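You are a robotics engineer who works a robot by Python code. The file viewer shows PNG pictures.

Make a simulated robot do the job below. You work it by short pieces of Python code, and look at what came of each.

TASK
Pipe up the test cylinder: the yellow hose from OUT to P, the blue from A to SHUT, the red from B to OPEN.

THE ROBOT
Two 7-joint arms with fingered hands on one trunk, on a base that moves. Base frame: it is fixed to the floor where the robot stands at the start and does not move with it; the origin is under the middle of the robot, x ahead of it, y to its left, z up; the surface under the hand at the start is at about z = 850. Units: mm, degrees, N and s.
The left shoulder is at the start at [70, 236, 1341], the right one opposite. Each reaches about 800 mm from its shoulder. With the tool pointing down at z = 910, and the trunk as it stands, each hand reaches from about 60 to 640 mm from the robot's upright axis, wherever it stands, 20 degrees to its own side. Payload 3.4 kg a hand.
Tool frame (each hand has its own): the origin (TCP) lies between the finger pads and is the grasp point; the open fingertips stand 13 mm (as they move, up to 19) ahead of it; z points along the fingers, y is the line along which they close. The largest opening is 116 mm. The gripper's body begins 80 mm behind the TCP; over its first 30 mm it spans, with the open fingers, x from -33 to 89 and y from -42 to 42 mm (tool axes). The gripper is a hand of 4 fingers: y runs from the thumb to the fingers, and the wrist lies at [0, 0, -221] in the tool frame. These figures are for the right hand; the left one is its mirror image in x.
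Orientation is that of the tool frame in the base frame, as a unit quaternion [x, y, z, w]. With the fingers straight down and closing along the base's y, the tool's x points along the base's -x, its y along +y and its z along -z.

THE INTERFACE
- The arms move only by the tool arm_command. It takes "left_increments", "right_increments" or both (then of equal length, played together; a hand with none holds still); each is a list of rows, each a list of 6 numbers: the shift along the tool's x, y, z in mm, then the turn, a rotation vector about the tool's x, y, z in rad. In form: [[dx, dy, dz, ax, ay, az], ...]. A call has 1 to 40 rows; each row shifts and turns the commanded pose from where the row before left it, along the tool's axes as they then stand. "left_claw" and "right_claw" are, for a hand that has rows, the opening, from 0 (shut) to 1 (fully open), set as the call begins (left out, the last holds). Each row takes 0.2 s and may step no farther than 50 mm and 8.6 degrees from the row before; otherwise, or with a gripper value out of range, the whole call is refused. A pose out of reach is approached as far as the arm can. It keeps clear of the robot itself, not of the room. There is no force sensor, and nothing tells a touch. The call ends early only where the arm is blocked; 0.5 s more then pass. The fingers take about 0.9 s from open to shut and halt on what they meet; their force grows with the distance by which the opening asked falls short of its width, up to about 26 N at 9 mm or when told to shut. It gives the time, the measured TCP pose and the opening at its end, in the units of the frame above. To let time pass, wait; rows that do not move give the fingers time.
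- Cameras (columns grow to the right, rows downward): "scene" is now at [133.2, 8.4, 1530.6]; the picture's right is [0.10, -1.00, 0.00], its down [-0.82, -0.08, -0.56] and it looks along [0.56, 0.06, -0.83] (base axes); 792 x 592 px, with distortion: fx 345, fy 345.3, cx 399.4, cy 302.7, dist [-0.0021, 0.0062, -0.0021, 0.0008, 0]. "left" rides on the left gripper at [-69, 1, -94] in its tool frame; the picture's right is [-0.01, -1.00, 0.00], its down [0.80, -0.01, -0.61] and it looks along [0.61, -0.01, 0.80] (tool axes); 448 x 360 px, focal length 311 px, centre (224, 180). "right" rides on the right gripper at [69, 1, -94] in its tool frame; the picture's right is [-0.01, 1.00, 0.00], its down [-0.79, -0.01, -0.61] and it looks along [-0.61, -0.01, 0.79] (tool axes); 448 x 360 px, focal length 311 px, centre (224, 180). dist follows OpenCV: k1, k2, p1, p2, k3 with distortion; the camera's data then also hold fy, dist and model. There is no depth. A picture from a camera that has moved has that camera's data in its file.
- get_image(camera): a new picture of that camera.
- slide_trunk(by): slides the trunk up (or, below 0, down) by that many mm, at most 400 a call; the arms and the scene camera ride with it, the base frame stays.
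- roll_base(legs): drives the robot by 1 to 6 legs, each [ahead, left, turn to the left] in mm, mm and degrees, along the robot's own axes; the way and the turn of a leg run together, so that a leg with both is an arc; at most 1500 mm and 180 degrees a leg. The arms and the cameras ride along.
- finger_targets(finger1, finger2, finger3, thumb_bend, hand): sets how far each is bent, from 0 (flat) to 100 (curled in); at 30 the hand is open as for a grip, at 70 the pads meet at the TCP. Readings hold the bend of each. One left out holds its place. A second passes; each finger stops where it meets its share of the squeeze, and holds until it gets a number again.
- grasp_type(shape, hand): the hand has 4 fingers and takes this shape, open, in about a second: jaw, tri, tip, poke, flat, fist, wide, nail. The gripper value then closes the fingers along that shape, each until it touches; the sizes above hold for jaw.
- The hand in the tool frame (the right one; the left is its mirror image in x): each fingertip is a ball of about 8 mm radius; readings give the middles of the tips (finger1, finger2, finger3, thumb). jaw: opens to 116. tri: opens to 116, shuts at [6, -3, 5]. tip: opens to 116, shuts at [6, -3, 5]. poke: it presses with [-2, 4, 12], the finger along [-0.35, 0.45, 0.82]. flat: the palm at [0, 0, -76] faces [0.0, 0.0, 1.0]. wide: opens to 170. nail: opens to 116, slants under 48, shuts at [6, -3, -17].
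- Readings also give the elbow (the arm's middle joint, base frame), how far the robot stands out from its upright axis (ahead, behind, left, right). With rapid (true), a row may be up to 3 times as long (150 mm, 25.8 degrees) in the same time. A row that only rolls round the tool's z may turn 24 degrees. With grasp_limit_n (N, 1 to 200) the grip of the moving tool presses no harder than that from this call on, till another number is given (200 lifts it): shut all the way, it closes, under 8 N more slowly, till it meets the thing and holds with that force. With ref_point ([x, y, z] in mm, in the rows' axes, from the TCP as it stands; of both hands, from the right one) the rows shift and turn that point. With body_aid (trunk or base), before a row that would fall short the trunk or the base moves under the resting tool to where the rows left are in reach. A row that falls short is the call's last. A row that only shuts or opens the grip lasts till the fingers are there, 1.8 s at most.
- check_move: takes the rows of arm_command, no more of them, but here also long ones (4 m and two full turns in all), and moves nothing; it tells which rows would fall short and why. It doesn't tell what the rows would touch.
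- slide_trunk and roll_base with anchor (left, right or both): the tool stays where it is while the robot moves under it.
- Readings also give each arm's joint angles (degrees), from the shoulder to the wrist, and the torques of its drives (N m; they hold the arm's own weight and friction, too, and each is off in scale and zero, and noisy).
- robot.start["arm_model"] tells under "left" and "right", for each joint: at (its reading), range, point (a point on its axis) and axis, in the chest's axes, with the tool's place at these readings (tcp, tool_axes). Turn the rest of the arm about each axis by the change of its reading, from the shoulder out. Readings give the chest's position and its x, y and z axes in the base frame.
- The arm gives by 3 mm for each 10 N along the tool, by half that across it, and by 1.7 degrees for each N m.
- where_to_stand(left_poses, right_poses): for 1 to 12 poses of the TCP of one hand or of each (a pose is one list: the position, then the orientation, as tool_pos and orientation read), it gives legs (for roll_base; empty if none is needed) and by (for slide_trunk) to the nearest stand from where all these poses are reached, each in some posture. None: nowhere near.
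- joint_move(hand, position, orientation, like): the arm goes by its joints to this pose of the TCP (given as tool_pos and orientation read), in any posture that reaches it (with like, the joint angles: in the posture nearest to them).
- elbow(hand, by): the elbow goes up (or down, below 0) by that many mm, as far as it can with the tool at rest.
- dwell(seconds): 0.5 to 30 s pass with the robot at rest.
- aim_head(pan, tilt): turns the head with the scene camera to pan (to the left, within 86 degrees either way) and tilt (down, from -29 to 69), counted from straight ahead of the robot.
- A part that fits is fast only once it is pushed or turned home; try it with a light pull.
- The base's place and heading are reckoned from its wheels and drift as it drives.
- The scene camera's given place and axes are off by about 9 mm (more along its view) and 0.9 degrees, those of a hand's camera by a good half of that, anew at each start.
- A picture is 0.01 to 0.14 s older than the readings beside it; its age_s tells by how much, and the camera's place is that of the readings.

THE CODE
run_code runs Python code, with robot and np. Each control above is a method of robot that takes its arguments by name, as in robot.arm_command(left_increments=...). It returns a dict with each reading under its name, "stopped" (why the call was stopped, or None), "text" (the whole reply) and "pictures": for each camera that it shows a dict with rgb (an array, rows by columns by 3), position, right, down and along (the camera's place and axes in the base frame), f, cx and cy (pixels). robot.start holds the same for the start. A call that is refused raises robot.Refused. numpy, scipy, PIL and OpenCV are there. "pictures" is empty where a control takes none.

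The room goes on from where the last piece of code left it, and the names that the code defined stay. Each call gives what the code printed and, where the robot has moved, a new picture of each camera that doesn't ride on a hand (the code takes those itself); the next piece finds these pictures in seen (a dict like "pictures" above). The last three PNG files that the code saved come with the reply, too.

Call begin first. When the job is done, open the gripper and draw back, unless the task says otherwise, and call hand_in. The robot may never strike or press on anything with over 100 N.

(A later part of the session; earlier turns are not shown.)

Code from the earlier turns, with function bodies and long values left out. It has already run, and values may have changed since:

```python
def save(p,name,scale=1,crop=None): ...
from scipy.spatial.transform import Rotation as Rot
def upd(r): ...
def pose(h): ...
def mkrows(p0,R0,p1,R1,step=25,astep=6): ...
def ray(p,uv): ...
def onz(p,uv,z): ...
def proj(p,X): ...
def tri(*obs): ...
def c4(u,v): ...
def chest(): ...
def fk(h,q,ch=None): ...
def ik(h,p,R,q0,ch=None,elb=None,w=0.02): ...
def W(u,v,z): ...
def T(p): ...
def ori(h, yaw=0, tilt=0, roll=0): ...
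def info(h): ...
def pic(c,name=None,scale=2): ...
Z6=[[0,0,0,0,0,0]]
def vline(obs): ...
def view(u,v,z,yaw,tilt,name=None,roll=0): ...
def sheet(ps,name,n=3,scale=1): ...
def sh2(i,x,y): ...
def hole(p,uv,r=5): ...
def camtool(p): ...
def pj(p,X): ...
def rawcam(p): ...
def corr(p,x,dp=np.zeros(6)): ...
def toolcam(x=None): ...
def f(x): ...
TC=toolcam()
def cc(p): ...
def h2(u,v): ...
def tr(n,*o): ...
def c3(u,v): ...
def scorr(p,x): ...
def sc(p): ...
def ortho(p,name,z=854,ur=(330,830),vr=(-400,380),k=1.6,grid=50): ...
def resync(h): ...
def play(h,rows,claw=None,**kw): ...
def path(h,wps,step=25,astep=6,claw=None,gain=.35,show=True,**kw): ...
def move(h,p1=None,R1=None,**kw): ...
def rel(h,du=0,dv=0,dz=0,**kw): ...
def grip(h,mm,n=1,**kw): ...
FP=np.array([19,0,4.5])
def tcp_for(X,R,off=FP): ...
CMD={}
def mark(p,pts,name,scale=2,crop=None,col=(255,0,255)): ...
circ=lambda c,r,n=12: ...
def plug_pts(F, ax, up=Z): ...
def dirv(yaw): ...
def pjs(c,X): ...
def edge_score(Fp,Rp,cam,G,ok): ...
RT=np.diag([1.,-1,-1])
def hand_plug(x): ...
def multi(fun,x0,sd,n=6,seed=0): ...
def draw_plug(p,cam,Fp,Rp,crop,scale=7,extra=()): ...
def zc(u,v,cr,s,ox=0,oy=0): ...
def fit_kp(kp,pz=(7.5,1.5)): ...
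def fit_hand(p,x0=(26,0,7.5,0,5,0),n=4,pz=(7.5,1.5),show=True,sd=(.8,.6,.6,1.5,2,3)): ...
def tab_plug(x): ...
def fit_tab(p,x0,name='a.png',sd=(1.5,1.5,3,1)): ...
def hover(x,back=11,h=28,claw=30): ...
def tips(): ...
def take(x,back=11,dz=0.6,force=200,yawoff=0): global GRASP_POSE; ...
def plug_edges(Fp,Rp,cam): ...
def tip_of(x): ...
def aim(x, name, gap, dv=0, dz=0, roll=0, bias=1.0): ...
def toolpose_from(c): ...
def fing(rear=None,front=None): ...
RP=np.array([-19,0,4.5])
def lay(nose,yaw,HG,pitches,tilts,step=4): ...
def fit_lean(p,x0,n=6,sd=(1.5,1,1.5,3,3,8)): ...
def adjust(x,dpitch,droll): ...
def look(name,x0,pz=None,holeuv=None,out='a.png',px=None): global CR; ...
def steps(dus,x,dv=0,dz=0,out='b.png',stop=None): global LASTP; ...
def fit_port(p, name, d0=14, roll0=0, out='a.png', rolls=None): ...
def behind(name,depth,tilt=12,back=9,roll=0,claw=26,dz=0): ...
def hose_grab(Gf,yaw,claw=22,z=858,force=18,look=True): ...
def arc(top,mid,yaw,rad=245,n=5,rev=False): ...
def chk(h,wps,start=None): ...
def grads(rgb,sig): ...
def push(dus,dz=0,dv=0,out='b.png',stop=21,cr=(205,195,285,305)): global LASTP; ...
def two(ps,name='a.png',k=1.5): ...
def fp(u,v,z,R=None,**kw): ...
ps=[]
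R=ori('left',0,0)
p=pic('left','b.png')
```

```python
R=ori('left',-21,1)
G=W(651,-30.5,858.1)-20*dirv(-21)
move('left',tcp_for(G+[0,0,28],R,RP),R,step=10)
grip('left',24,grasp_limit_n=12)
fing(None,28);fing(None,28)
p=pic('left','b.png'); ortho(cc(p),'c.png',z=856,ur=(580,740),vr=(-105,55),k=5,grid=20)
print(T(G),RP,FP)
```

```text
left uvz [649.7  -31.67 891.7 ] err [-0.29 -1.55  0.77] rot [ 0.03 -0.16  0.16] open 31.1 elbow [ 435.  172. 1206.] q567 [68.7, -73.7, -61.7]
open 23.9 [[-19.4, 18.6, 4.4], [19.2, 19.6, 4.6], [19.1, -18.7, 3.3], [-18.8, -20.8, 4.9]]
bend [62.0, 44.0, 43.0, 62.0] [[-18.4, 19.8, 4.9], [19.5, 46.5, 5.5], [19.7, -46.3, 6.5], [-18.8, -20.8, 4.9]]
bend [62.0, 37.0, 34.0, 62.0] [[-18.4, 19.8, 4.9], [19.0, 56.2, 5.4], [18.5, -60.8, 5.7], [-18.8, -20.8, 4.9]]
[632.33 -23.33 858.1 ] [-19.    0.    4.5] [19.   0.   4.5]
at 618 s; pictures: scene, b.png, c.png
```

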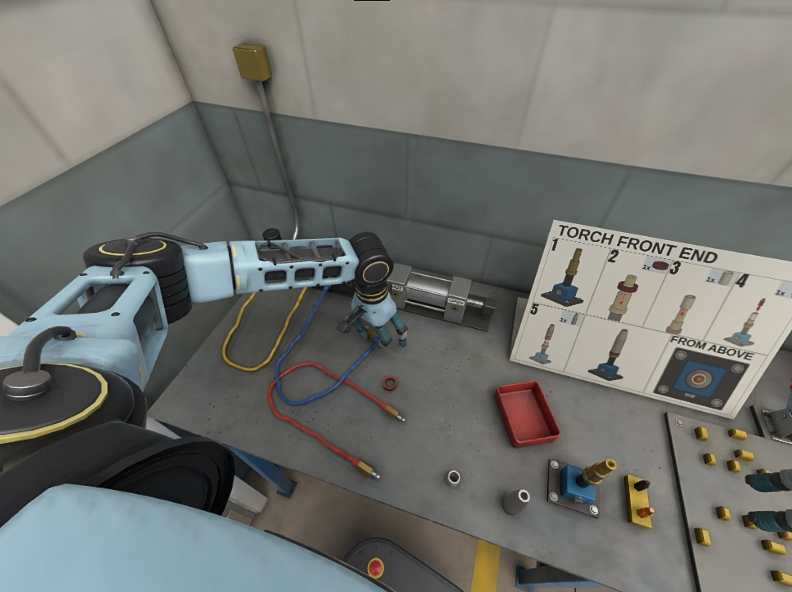

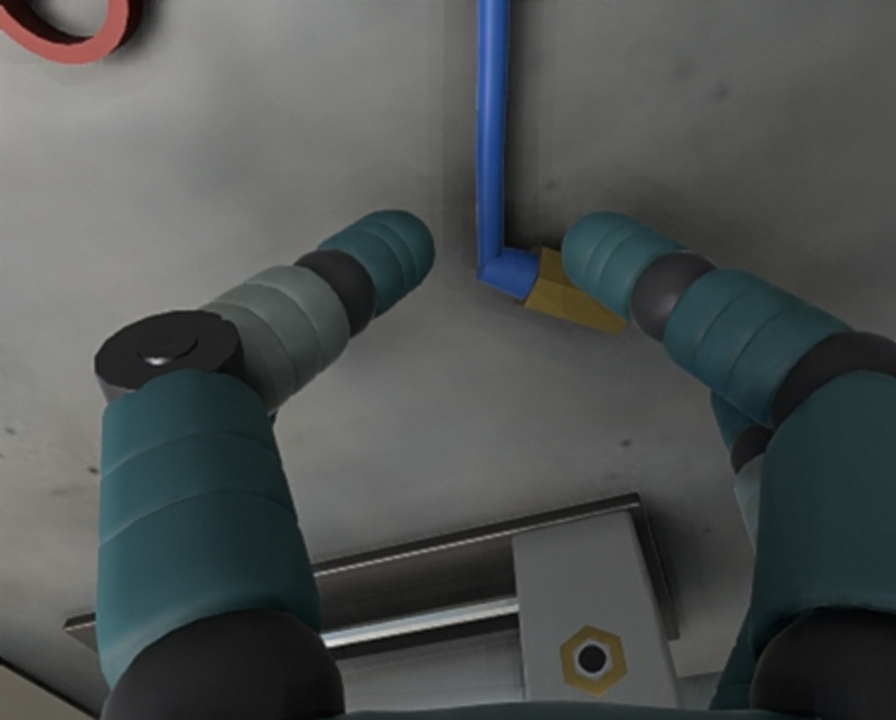

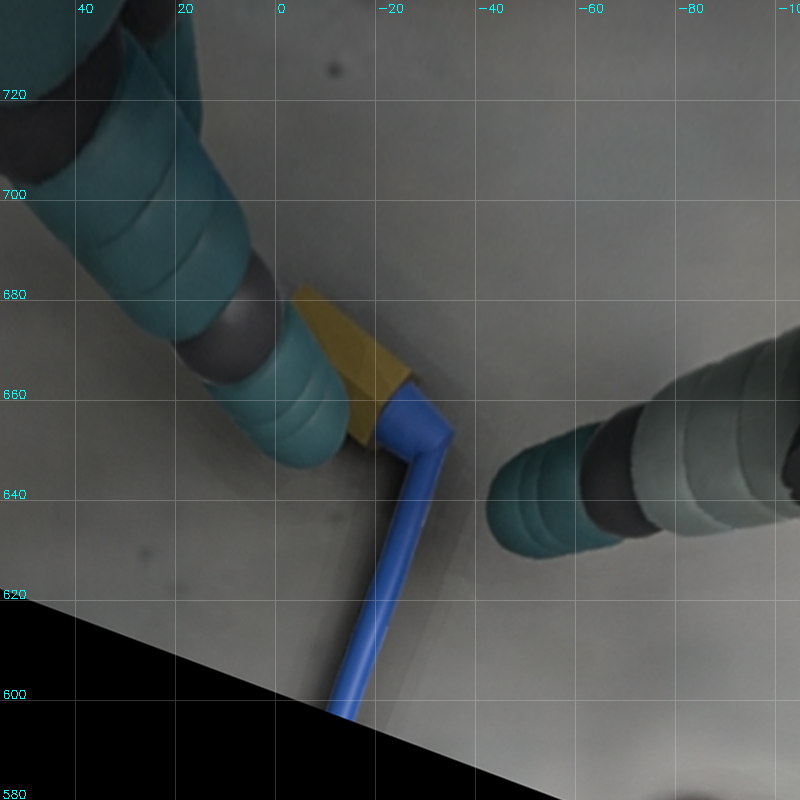

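```python
fing(None,28)
R=ori('left',-20,-1.5)
G=W(651,-30.8,858.2)-20*dirv(-20)
move('left',tcp_for(G+[0,0,9],R,RP),R,step=8,gain=0,show=False)
move('left',tcp_for(G,R,RP),R,step=2,gain=0)
p0=pic('left')
fing(85,None)
play('left',Z6,None,grasp_limit_n=18)
fing(85,None)
p1=pic('left')
rel('left',dz=12,step=3);print(tips())
p2=pic('left');two([p0,p1,p2],k=1.1)
```

```text
bend [62.0, 32.0, 29.0, 62.0] [[-18.4, 19.8, 4.9], [20.1, 63.1, 4.8], [19.3, -66.9, 3.7], [-18.8, -20.8, 4.9]]
left uvz [649.8  -31.69 864.2 ] err [-0.37 -1.19  2.  ] rot [-0.02 -0.12 -0.38] open 25.1 elbow [ 440.  159. 1188.] q567 [68.9, -73.0, -63.6]
bend [67.0, 28.0, 28.0, 69.0] [[-18.7, 13.5, 2.8], [19.1, 68.3, 3.7], [19.1, -67.8, 3.7], [-18.5, -7.9, 4.2]]
bend [67.0, 28.0, 28.0, 72.0] [[-18.3, 13.2, 2.8], [19.1, 68.3, 3.7], [19.1, -67.8, 3.7], [-17.4, -5.9, 4.5]]
left uvz [647.68 -29.68 872.6 ] err [-2.48  0.82 -1.6 ] rot [ 0.04  0.1  -0.38] open 4.2 elbow [ 440.  158. 1193.] q567 [69.3, -74.2, -63.1]
[[-18.9, 15.6, 2.2], [19.1, 68.3, 3.7], [19.1, -67.8, 3.7], [-17.8, -3.8, 3.3]]
at 625 s; pictures: scene, a.png
```

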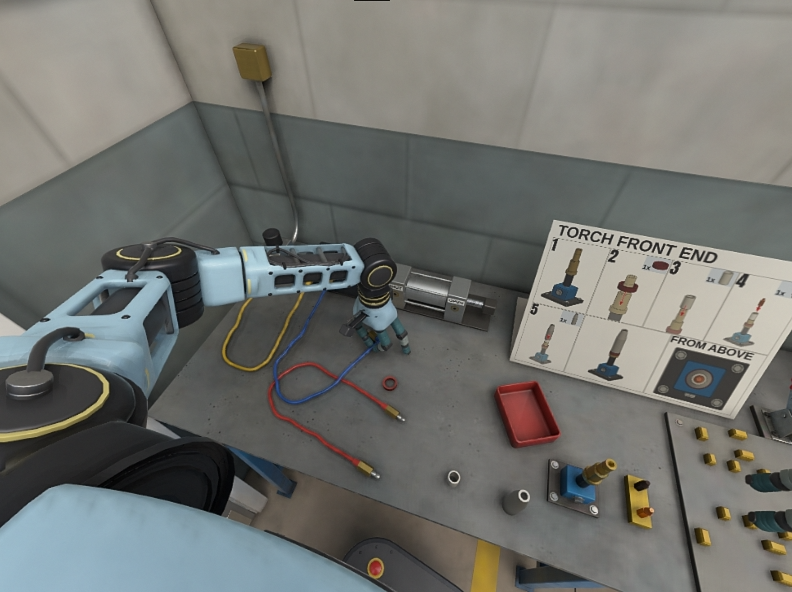

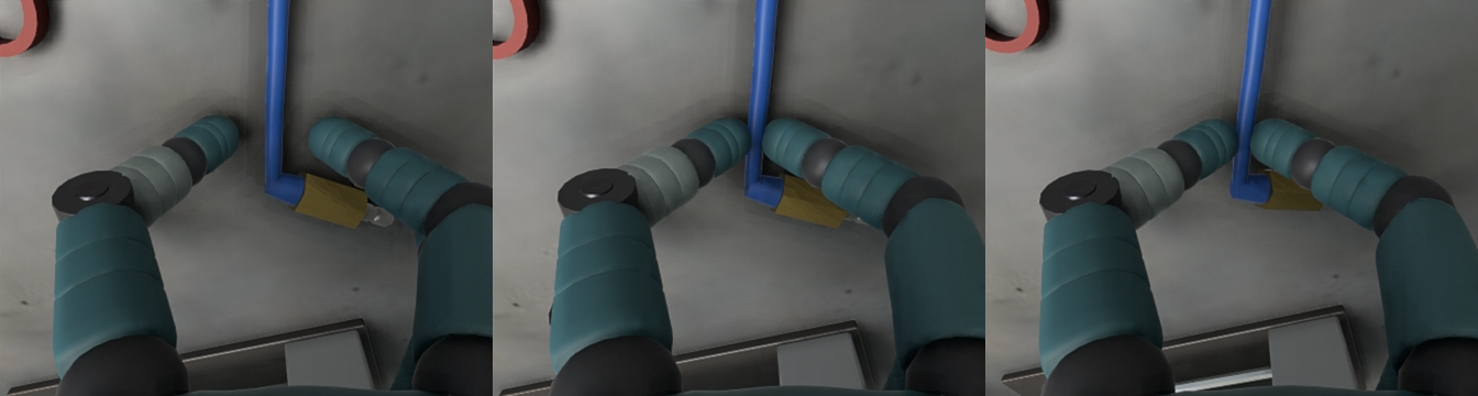

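```python
rel('left',dz=52,step=6);print(tips());p0=pic('left')
grip('left',0,n=3,grasp_limit_n=18);p1=pic('left')
fing(None,58);fing(None,58)
p2=pic('left');two([p0,p1,p2],k=1.1)
```

```text
left uvz [649.94 -30.59 926.1 ] err [-0.22 -0.1  -0.1 ] rot [ 0.04  0.1  -0.38] open 4.3 elbow [ 436.  176. 1217.] q567 [72.4, -80.0, -61.3]
[[-18.4, 16.8, 1.4], [19.1, 68.3, 3.7], [19.1, -67.8, 3.7], [-17.6, -4.0, 2.0]]
open 35.8 [[-18.6, 21.3, 4.8], [19.0, 53.1, 5.5], [19.0, -51.9, 5.4], [-18.6, -9.4, 5.3]]
bend [60.0, 56.0, 56.0, 70.0] [[-18.6, 21.3, 4.8], [19.0, 28.1, 4.9], [19.4, -27.4, 5.6], [-18.6, -9.4, 5.3]]
bend [60.0, 57.0, 57.0, 70.0] [[-18.6, 21.3, 4.8], [18.2, 27.0, 4.5], [18.8, -27.2, 4.8], [-18.6, -9.4, 5.3]]
at 631 s; pictures: scene, a.png
```

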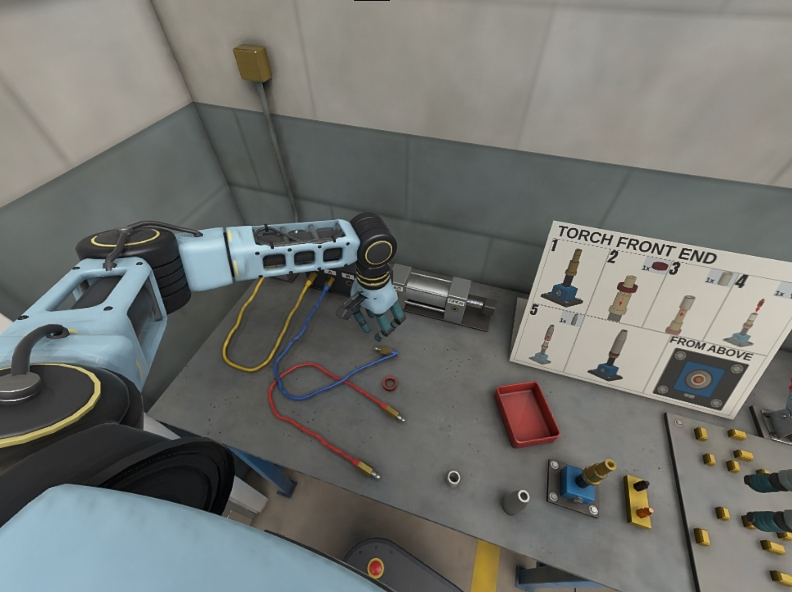

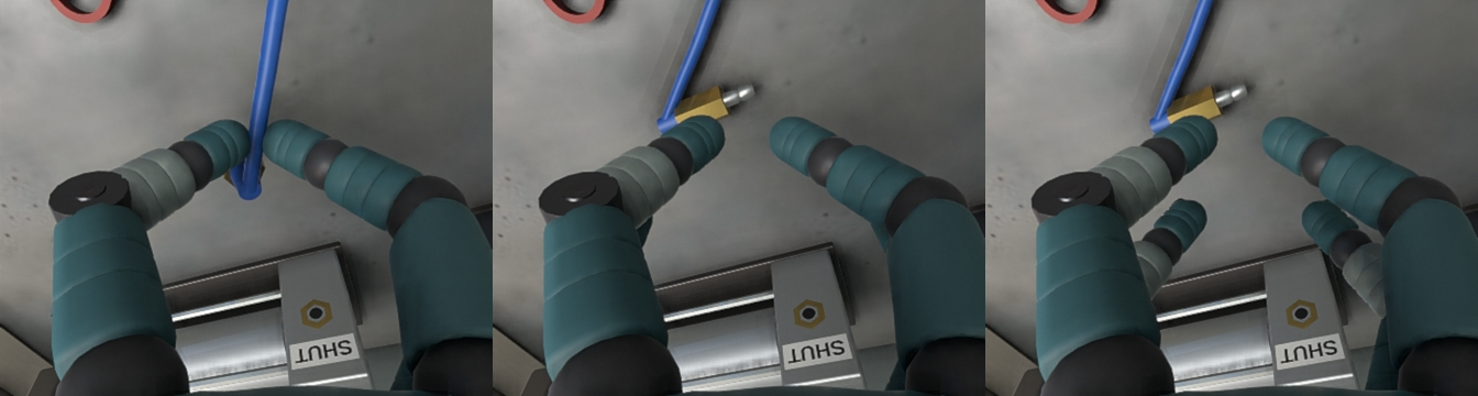

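```python
grip('left',30,n=2)
R=ori('left',-30,0)
fp(615,-50,925,R,step=12,gain=.35)
p=pic('left','b.png'); ortho(cc(p),'c.png',z=855,ur=(520,720),vr=(-150,50),k=4,grid=20)
```

```text
open 29.4 [[-19.5, 22.9, 5.5], [19.3, 23.1, 5.7], [19.2, -22.9, 5.1], [-17.7, -22.5, 4.2]]
left uvz [597.59 -40.22 929.5 ] err [-0.96  0.28  0.  ] rot [-0.07  0.15 -0.19] open 29.3 elbow [ 414.  197. 1221.] q567 [69.5, -78.2, -62.1]
at 633 s; pictures: scene, b.png, c.png
```

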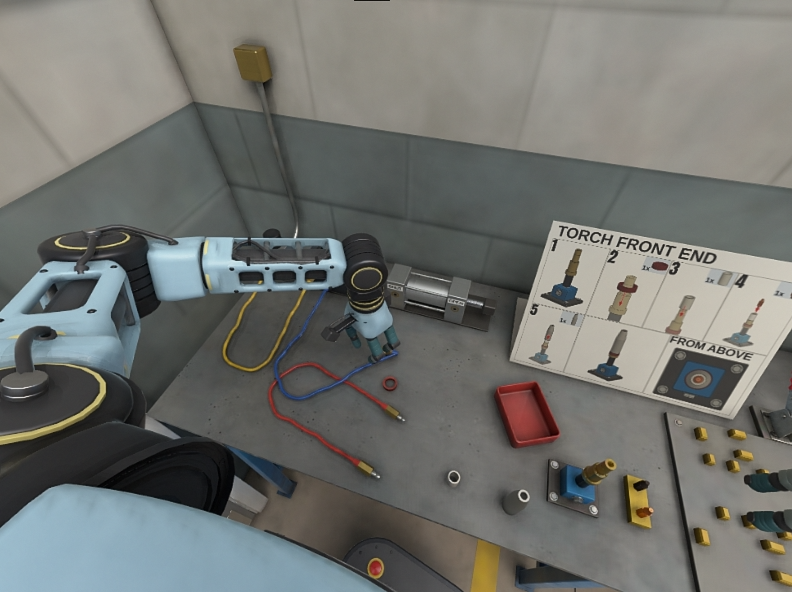

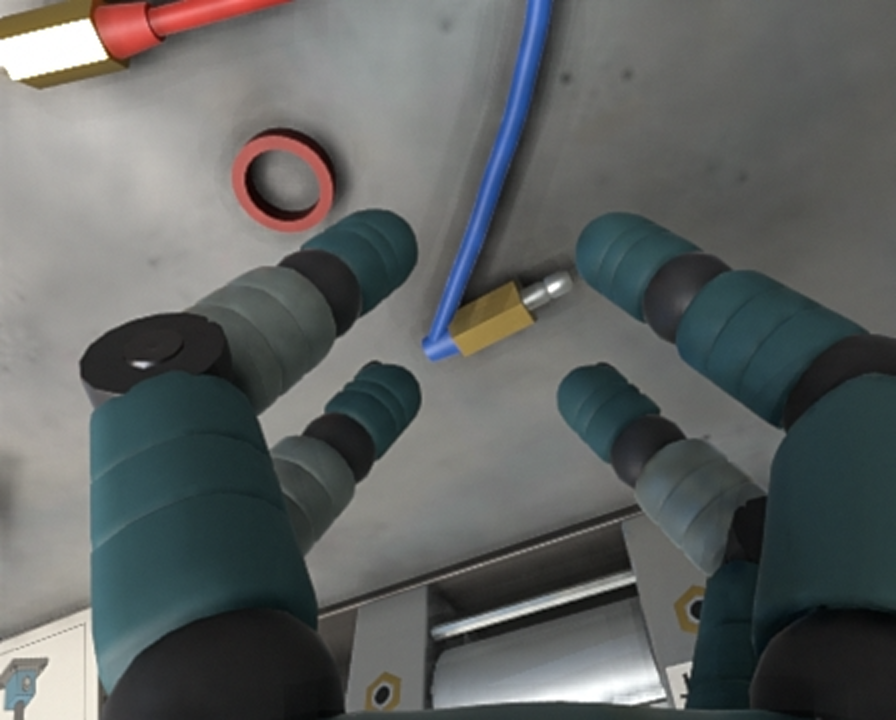

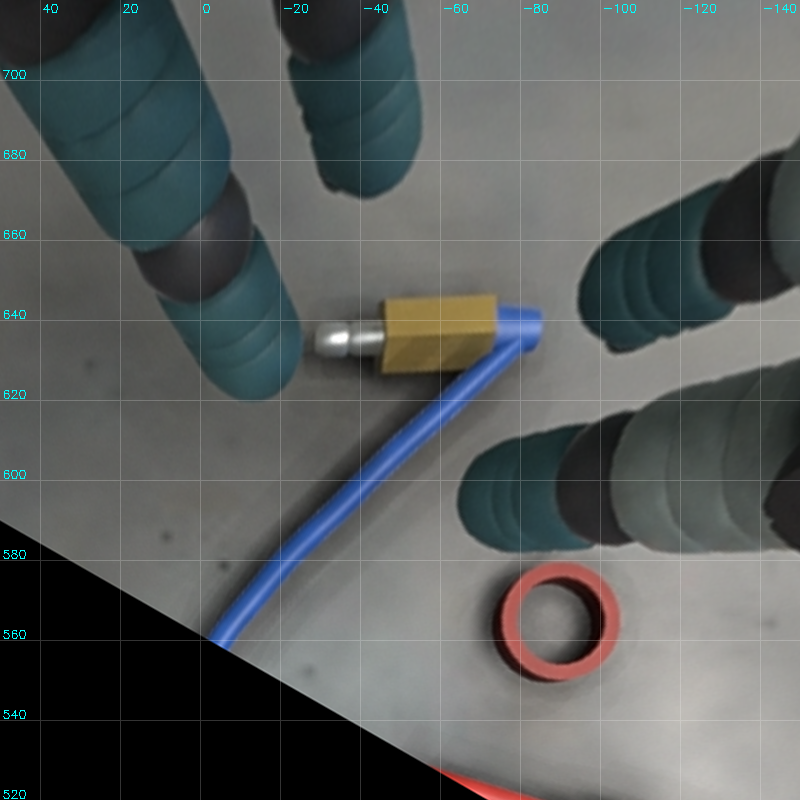

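```python
yw=-44.5;R=ori('left',yw,0);G0=np.array([595,-37.3])
fp(G0[0],G0[1],880,R,step=10,claw=22/116,gain=.35)
p0,p1=hose_grab(G0,yw)
d=np.array([np.cos(np.radians(yw)),np.sin(np.radians(yw))])
q=G0+15*d;fp(q[0],q[1],940,R,step=6)
q=G0+48*d;fp(q[0],q[1],938,R,step=5);robot.dwell(seconds=.5)
p2=pic('left');two([p0,p1,p2],k=1.1)
```

```text
left uvz [580.83 -22.55 884.8 ] err [-0.62  1.43  0.3 ] rot [-0.05  0.16 -0.02] open 21.1 elbow [ 404.  203. 1214.] q567 [65.8, -71.3, -76.8]
left uvz [580.93 -24.41 863.8 ] err [-0.52 -0.43  1.3 ] rot [ 0.05  0.1  -0.02] open 21.2 elbow [ 409.  194. 1209.] q567 [64.3, -69.0, -77.3]
open 3.4 [[-19.2, 11.4, 4.6], [19.1, 10.1, 4.8], [18.6, -11.2, 5.9], [-18.0, -10.3, 5.2]]
open 0.1 [[-19.1, 10.3, 5.9], [18.8, 8.5, 6.7], [19.3, -8.8, 5.3], [-18.2, -9.2, 6.9]]
[[-19.1, 10.3, 5.9], [18.8, 8.5, 6.7], [19.3, -8.8, 5.3], [-18.2, -9.2, 6.9]]
left uvz [591.29 -34.92 942.6 ] err [-0.86 -0.43 -1.9 ] rot [ 0.    0.   -0.02] open 0.1 elbow [ 412.  207. 1233.] q567 [71.3, -78.8, -75.7]
left uvz [615.28 -57.8  941.6 ] err [-0.4  -0.17 -0.9 ] rot [ 0.05  0.1  -0.13] open 0.1 elbow [ 432.  181. 1223.] q567 [71.1, -80.6, -76.2]
at 645 s; pictures: scene, a.png
```

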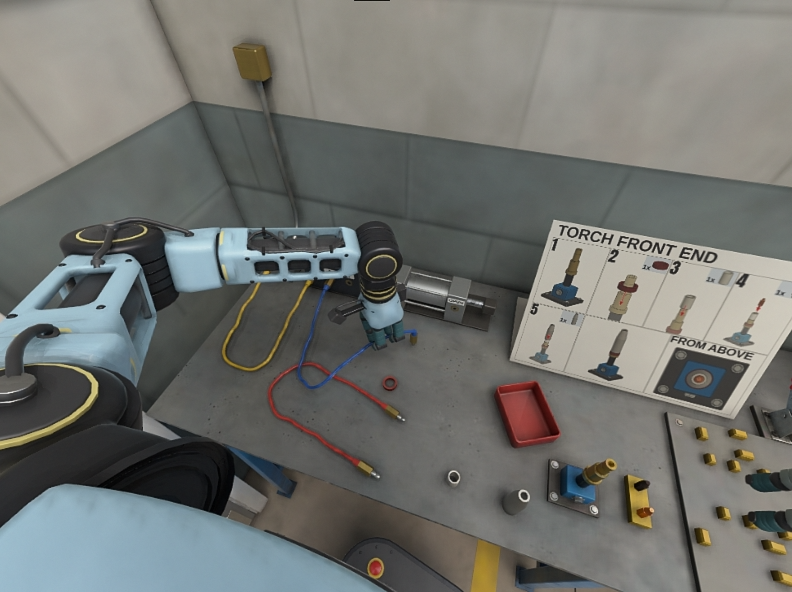

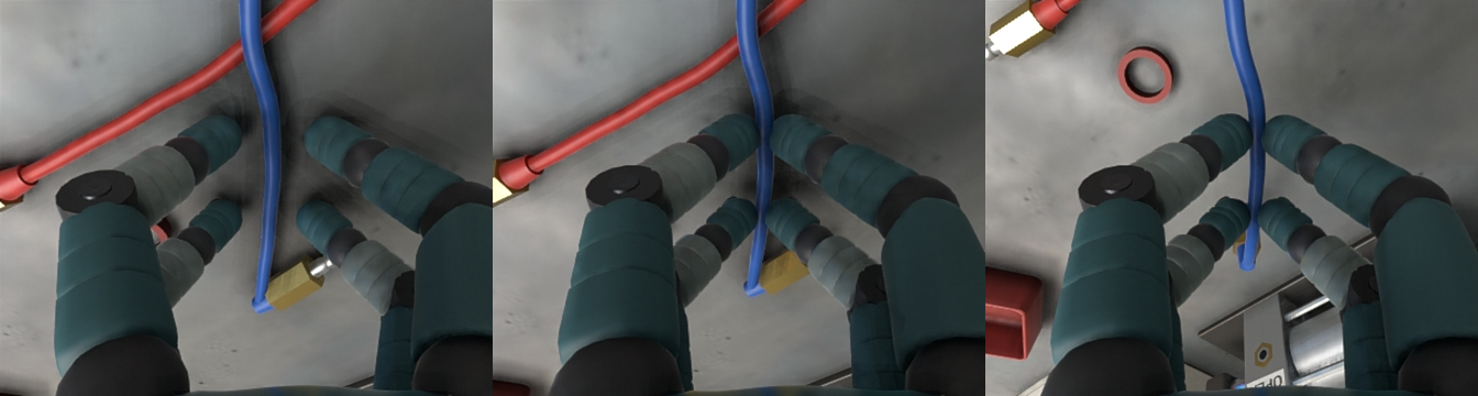

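```python
ps=[]
wps=[(tcp_for(W(*(G0+s*d),z),R),R) for s,z in [(56,922),(48,908),(33,897),(17,886),(6,874),(0,862),(0,858.6)]]
path('left',wps,step=4,gain=0);ps.append(pic('left'))
grip('left',8,n=1,grasp_limit_n=5);grip('left',22);ps.append(pic('left'))
rel('left',dz=28,step=6,show=False)
q=G0+62*d;fp(q[0],q[1],890,R,step=12,claw=30/116,gain=.35)
p=pic('left');ps.append(p);two(ps,k=1.1)
ortho(cc(p),'c.png',z=857,ur=(560,720),vr=(-160,0),k=5,grid=20)
```

```text
left uvz [580.99 -24.12 865.4 ] err [-0.45 -0.14  2.3 ] rot [ 0.15 -0.21 -0.02] open 0.1 elbow [ 409.  200. 1208.] q567 [64.3, -68.9, -76.7]
open 11.2 [[-19.2, 11.6, 4.1], [18.6, 12.2, 4.0], [19.3, -12.4, 4.2], [-18.6, -12.4, 3.4]]
open 23.8 [[-18.3, 20.5, 5.4], [19.3, 20.3, 5.2], [19.2, -18.9, 5.1], [-17.5, -19.5, 5.5]]
left uvz [625.06 -67.25 894.  ] err [-0.61  0.19 -0.5 ] rot [ 0.11  0.2  -0.13] open 30.0 elbow [ 442.  160. 1202.] q567 [67.5, -75.5, -77.7]
at 657 s; pictures: scene, a.png, c.png
```

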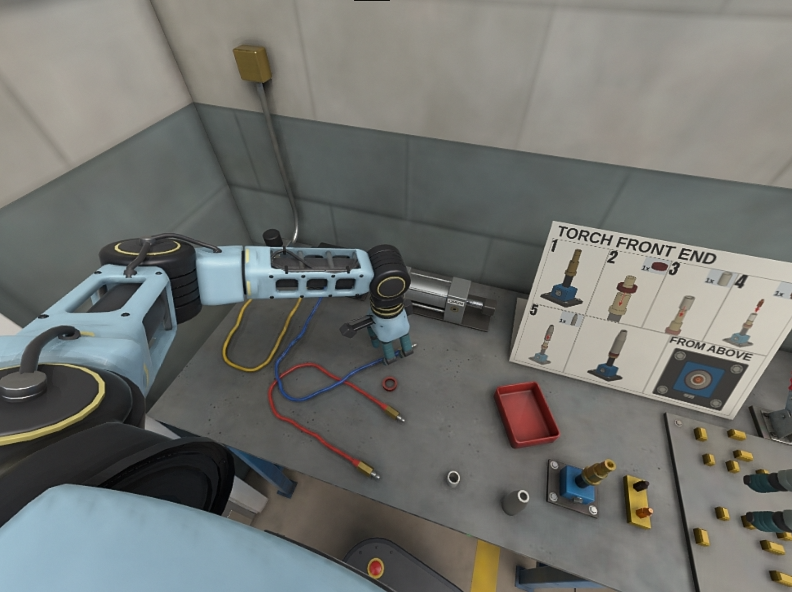

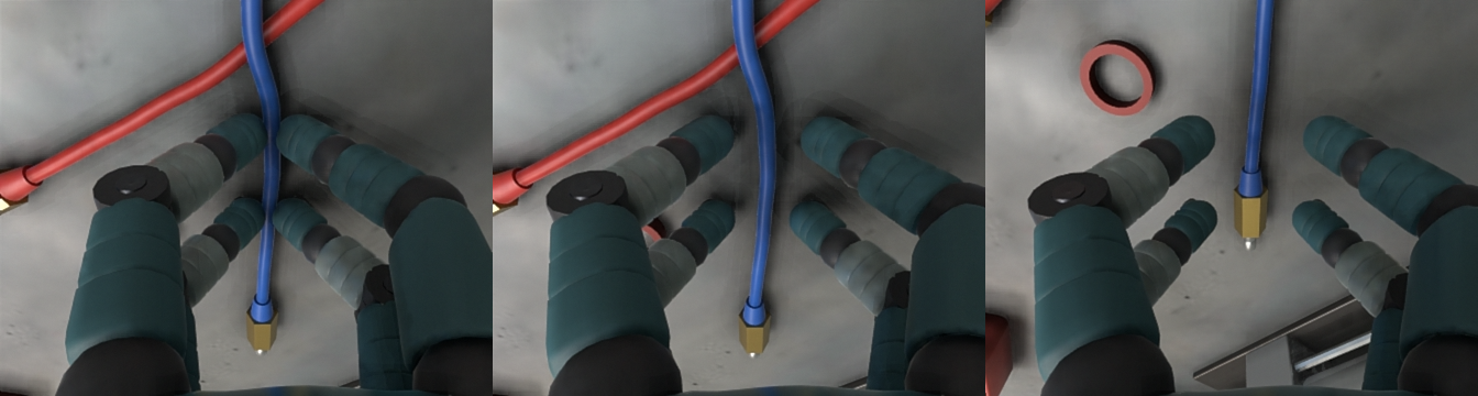

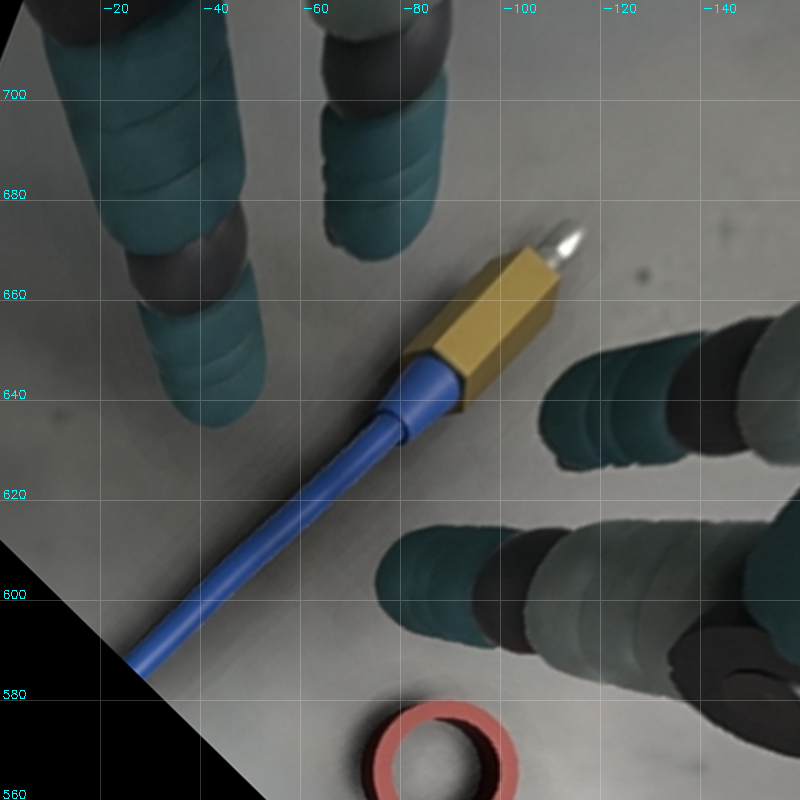

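```python
x=fit_tab(p,(643.5,-86.5,-45.5),'b.png')
def rear_take(x,yawoff=0,force=18):
    yw=x[2]+yawoff
    R=ori('left',yw,1);G=W(x[0],x[1],858.1)-10*dirv(x[2])-20*dirv(yw)
    move('left',tcp_for(G+[0,0,22],R,RP),R,step=10,claw=26/116,show=False)
    move('left',tcp_for(G+[0,0,8],R,RP),R,step=6,gain=0,show=False)
    move('left',tcp_for(G,R,RP),R,step=2,gain=0);ps=[pic('left')]
    grip('left',0,n=1,grasp_limit_n=10);grip('left',0,n=3,grasp_limit_n=force);ps.append(pic('left'))
    fing(None,58);fing(None,58)
    rel('left',dz=8,step=3);print(tips());ps.append(pic('left'))
    return ps
ps=rear_take(x,-1);two(ps,k=1.1)
```

```text
-225.8 [642.97 -86.06 -42.88   0.65]
-225.8 [642.96 -86.06 -42.88   0.64]
left uvz [634.95 -78.48 863.4 ] err [0.09 0.03 0.47] rot [-0.15 -0.13 -0.03] open 25.6 elbow [ 448.  144. 1189.] q567 [65.4, -71.4, -78.4]
open 8.0 [[-18.5, 12.7, 5.1], [18.7, 15.6, 4.9], [18.6, -16.1, 5.0], [-19.5, -11.1, 5.5]]
open 1.9 [[-18.9, 9.8, 5.9], [19.4, 12.2, 4.7], [19.0, -13.0, 3.6], [-19.1, -9.2, 5.6]]
bend [68.0, 58.0, 58.0, 70.0] [[-18.9, 9.8, 5.9], [19.1, 24.7, 4.8], [18.9, -26.1, 3.9], [-19.1, -9.2, 5.6]]
bend [68.0, 58.0, 57.0, 70.0] [[-18.9, 9.8, 5.9], [18.8, 26.0, 5.2], [18.9, -26.1, 3.9], [-19.1, -9.2, 5.6]]
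left uvz [635.27 -78.45 870.9 ] err [ 0.41  0.06 -0.03] rot [-0.1  -0.28 -0.13] open 4.2 elbow [ 445.  146. 1191.] q567 [65.8, -72.2, -78.3]
[[-18.9, 9.8, 5.9], [19.3, 26.8, 5.6], [18.9, -26.1, 3.9], [-19.1, -9.2, 5.6]]
at 664 s; pictures: scene, b.png, a.png
```

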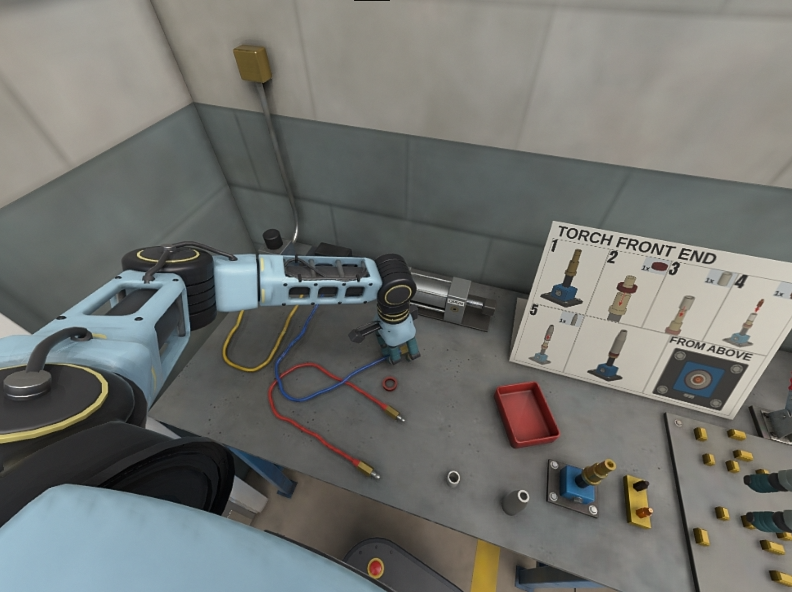

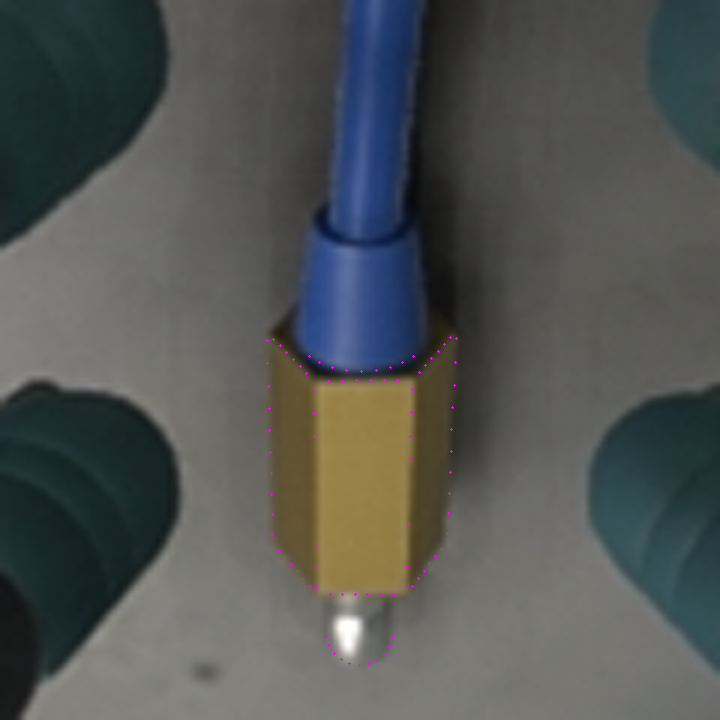

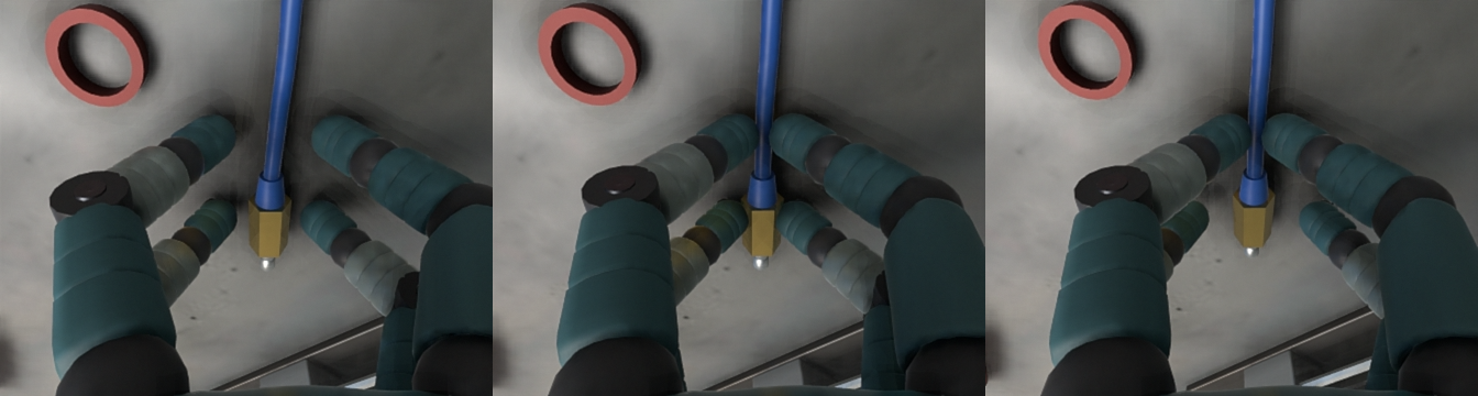

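```python
HG=np.array([1,1.5,9.]);yw=-43.5
nose=np.array([643,-86.06])+38.5*np.array([np.cos(np.radians(-42.9)),np.sin(np.radians(-42.9))])
lay(nose,yw,HG,[15],[-10]);p0=pic('left')
lay(nose,yw,HG,[25,33],[-22,-31]);p=pic('left')
xl=fit_lean(p,(11,1.5,8,0,0,0))
F_,Rp_=hand_plug(xl);save(draw_plug(p,TC,F_,Rp_,(190,130,300,260),7),'b.png');two([p0,p]);print(tips())
```

```text
left uvz [638.47 -79.67 874.8 ] err [-0.2  -0.34 -0.29] rot [ 0.12 -0.19 -0.07] open 4.2 elbow [ 466.  109. 1188.] q567 [69.3, -83.7, -81.0]
left uvz [645.49 -85.44 887.6 ] err [ 0.02  0.34 -0.54] rot [ 0.29 -0.52  0.21] open 4.2 elbow [ 491.    2. 1188.] q567 [72.2, -101.1, -92.1]
-196.7 [ 9.72  0.72  8.02  0.63  3.06 -1.2 ] nose z 853.6 hinge [-0.26  0.83  7.48] axis at x=19 [19.    0.62  8.51] from F 16.7
-196.7 [ 9.7   0.73  7.99  0.65  3.09 -1.13] nose z 853.6 hinge [-0.29  0.84  7.46] axis at x=19 [19.    0.63  8.5 ] from F 16.7
-196.6 [ 9.67  0.73  7.96  0.65  3.09 -1.11] nose z 853.7 hinge [-0.31  0.84  7.42] axis at x=19 [19.    0.62  8.46] from F 16.7
[[-18.9, 9.8, 5.9], [19.3, 26.8, 5.6], [18.9, -26.1, 3.9], [-19.1, -9.2, 5.6]]
at 668 s; pictures: scene, b.png, a.png
```

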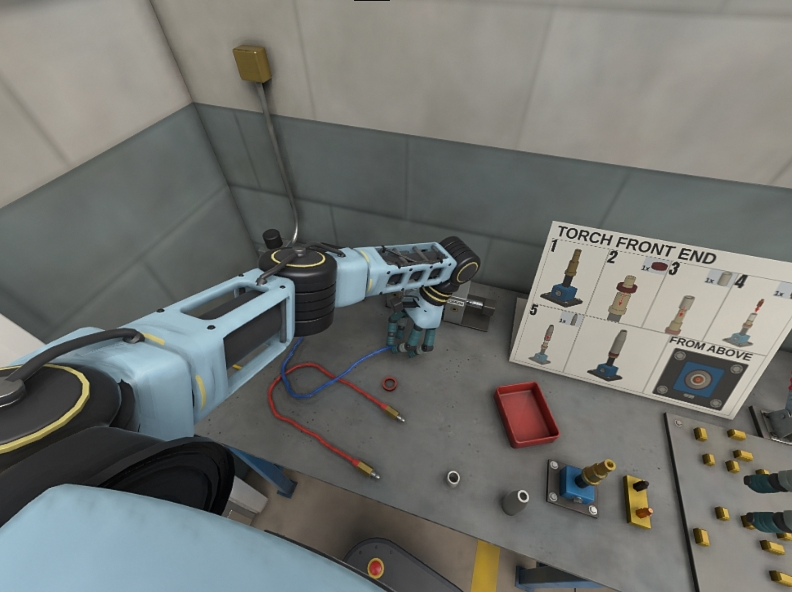

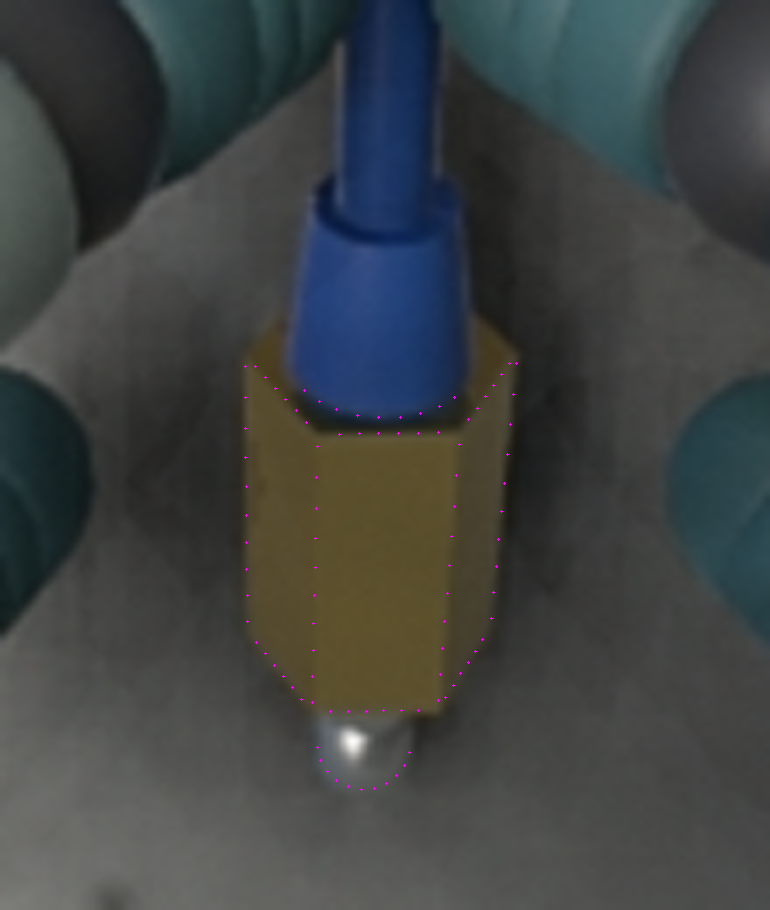

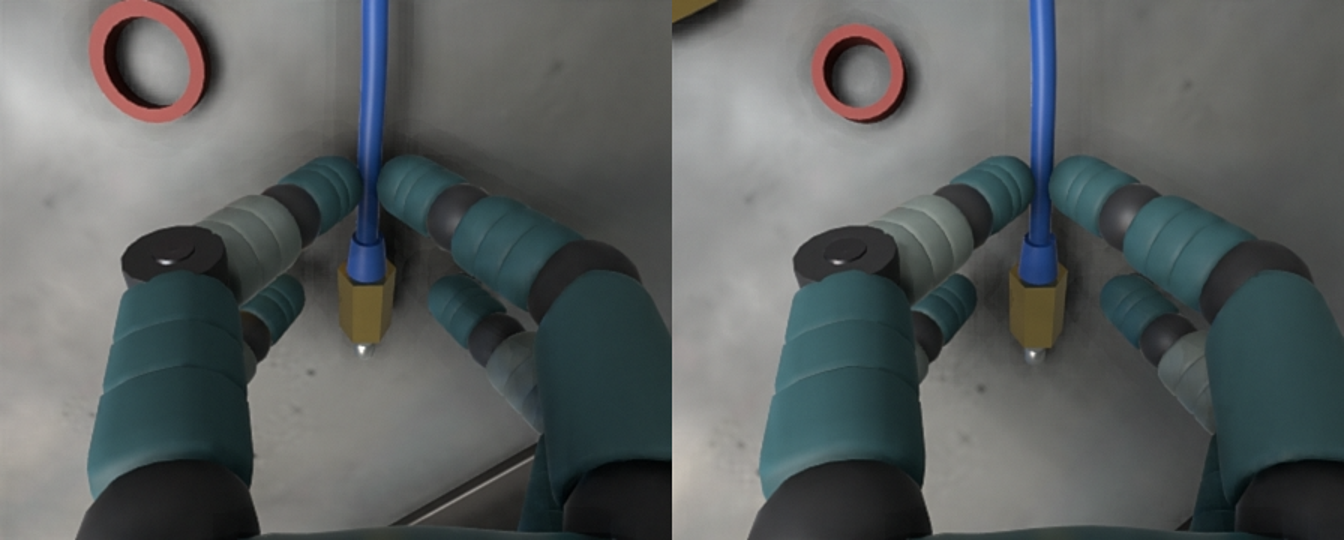

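```python
am=robot.start['arm_model']['left'];print([ (j.get('range')) for j in (am['joints'] if 'joints' in am else [])] or am.keys())
def adj_pose(x,dpitch,droll):
    p0,R0=CMD['left'];F,Rp=hand_plug(x);Hh=F-36*Rp[:,0];Hw=p0+R0@Hh;ax=R0@Rp[:,0]
    R1=R0@Rot.from_euler('y',dpitch,degrees=True).as_matrix()
    R1=Rot.from_rotvec(ax*np.radians(droll)).as_matrix()@R1
    Rn=R1.T@R0@Rp;xn=np.r_[Hh+10*Rn[:,0],Rot.from_matrix(RT.T@Rn).as_euler('ZYX',degrees=True)]
    return Hw-R1@Hh,R1,xn
for dp in(-10,10):
  for dr in(-30,29):
    p1,R1,xn=adj_pose(xl,dp,dr)
    print(dp,dr,xn,'tips z',[round((p1+R1@np.array([19,s*20,5]))[2],1) for s in(1,-1)],'wrist',T(p1+R1@[0,0,-221]).round())
    chk('left',[(p1,R1)])
```

```text
dict_keys(['at', 'range', 'point', 'axis', 'slides', 'tcp', 'tool_axes'])
-10 -30 [ 9.66  0.72  6.28  0.64 -6.94 28.69] tips z [np.float64(879.1), np.float64(862.5)] wrist [ 816.  -92. 1029.]
1 left hand would fall short: row 1 (row 1: the arm is stretched; short by 3.0 mm and 23.0 degrees; no clear posture reaches the last pose from here; it does with the base 100.0 mm ahead and 0.0 to the left and the trunk moved by -150.0; it does with the tool turned by [9.0, -28.0, -5.0] degrees about the base axes; with body_aid the robot looks for a place from which the rows are in reach)
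left fingertips at the last pose, as now bent (base frame): [[632.0, 59.0, 898.0], [653.0, 27.0, 882.0], [665.0, 74.0, 860.0], [636.0, 76.0, 890.0]]
-10 29 [  9.66   0.72   6.28   0.64  -6.94 -30.31] tips z [np.float64(863.3), np.float64(879.4)] wrist [ 665. -256. 1030.]
1 every row is in reach
left fingertips at the last pose, as now bent (base frame): [[626.0, 59.0, 891.0], [641.0, 35.0, 860.0], [677.0, 66.0, 882.0], [639.0, 70.0, 898.0]]
10 -30 [ 9.48  0.72  9.74  0.65 13.06 28.92] tips z [np.float64(884.6), np.float64(868.0)] wrist [ 765.  -46. 1070.]
1 every row is in reach
left fingertips at the last pose, as now bent (base frame): [[628.0, 58.0, 893.0], [657.0, 29.0, 887.0], [668.0, 76.0, 866.0], [632.0, 75.0, 886.0]]
10 29 [  9.48   0.72   9.74   0.65  13.06 -30.08] tips z [np.float64(868.8), np.float64(884.8)] wrist [ 617. -208. 1072.]
1 every row is in reach
left fingertips at the last pose, as now bent (base frame): [[625.0, 63.0, 886.0], [641.0, 31.0, 865.0], [677.0, 62.0, 888.0], [638.0, 75.0, 894.0]]
at 668 s; pictures: scene
```

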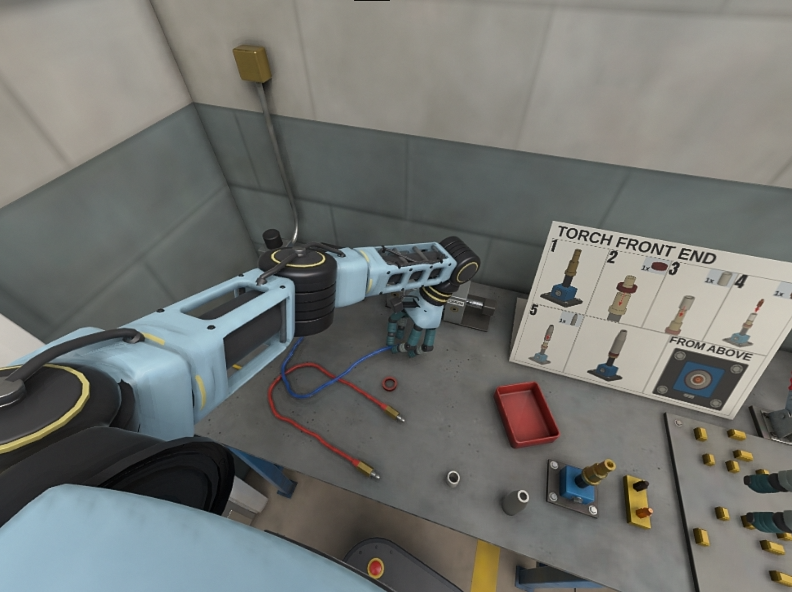

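```python
fing(None,61)
x1=adjust(xl,-3.5,15);p0=pic('left');x1=fit_lean(p0,x1,n=3)
x2=adjust(x1,-3.5,x1[5]+30);p=pic('left');x2=fit_lean(p,x2,n=4)
F_,Rp_=hand_plug(x2);save(draw_plug(p,TC,F_,Rp_,(190,130,300,260),7),'b.png');two([p0,p]);print(tips())
```

```text
bend [68.0, 61.0, 61.0, 70.0] [[-18.9, 9.8, 5.9], [19.2, 20.9, 4.9], [19.0, -20.8, 3.4], [-19.1, -9.2, 5.6]]
left uvz [644.27 -88.14 887.1 ] err [-0.12 -0.68 -0.74] rot [-0.09  0.04 -0.25] open 4.2 elbow [ 489.  -15. 1185.] q567 [63.8, -103.3, -87.2]
-204.2 [ 10.53   0.43   7.27   0.77  -0.47 -16.27] nose z 853.6 hinge [0.53 0.57 7.35] axis at x=19 [19.    0.32  7.2 ] from F 17.5
-204.2 [ 10.46   0.45   7.2    0.8   -0.42 -16.43] nose z 853.6 hinge [0.46 0.59 7.27] axis at x=19 [19.    0.33  7.13] from F 17.5
-204.2 [ 10.57   0.44   7.31   0.8   -0.49 -16.37] nose z 853.5 hinge [0.57 0.58 7.4 ] axis at x=19 [19.    0.32  7.24] from F 17.6
left uvz [644.   -87.98 886.7 ] err [ 0.7   0.78 -0.45] rot [ 0.07 -0.09 -0.2 ] open 4.2 elbow [ 486.  -39. 1177.] q567 [56.1, -106.1, -83.1]
-208.1 [ 10.16   0.77   6.25  -0.46  -3.06 -30.38] nose z 853.6 hinge [0.18 0.69 6.78] axis at x=19 [19.    0.84  5.78] from F 17.1
-208.1 [ 10.31   0.76   6.42  -0.43  -3.16 -30.66] nose z 853.5 hinge [0.32 0.69 6.97] axis at x=19 [19.    0.83  5.94] from F 17.3
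-208.1 [ 10.08   0.77   6.17  -0.46  -2.92 -30.27] nose z 853.6 hinge [0.09 0.69 6.68] axis at x=19 [19.    0.84  5.71] from F 17.1
[[-18.9, 9.8, 5.9], [19.2, 20.9, 4.9], [19.0, -20.8, 3.4], [-19.1, -9.2, 5.6]]
at 672 s; pictures: scene, b.png, a.png
```

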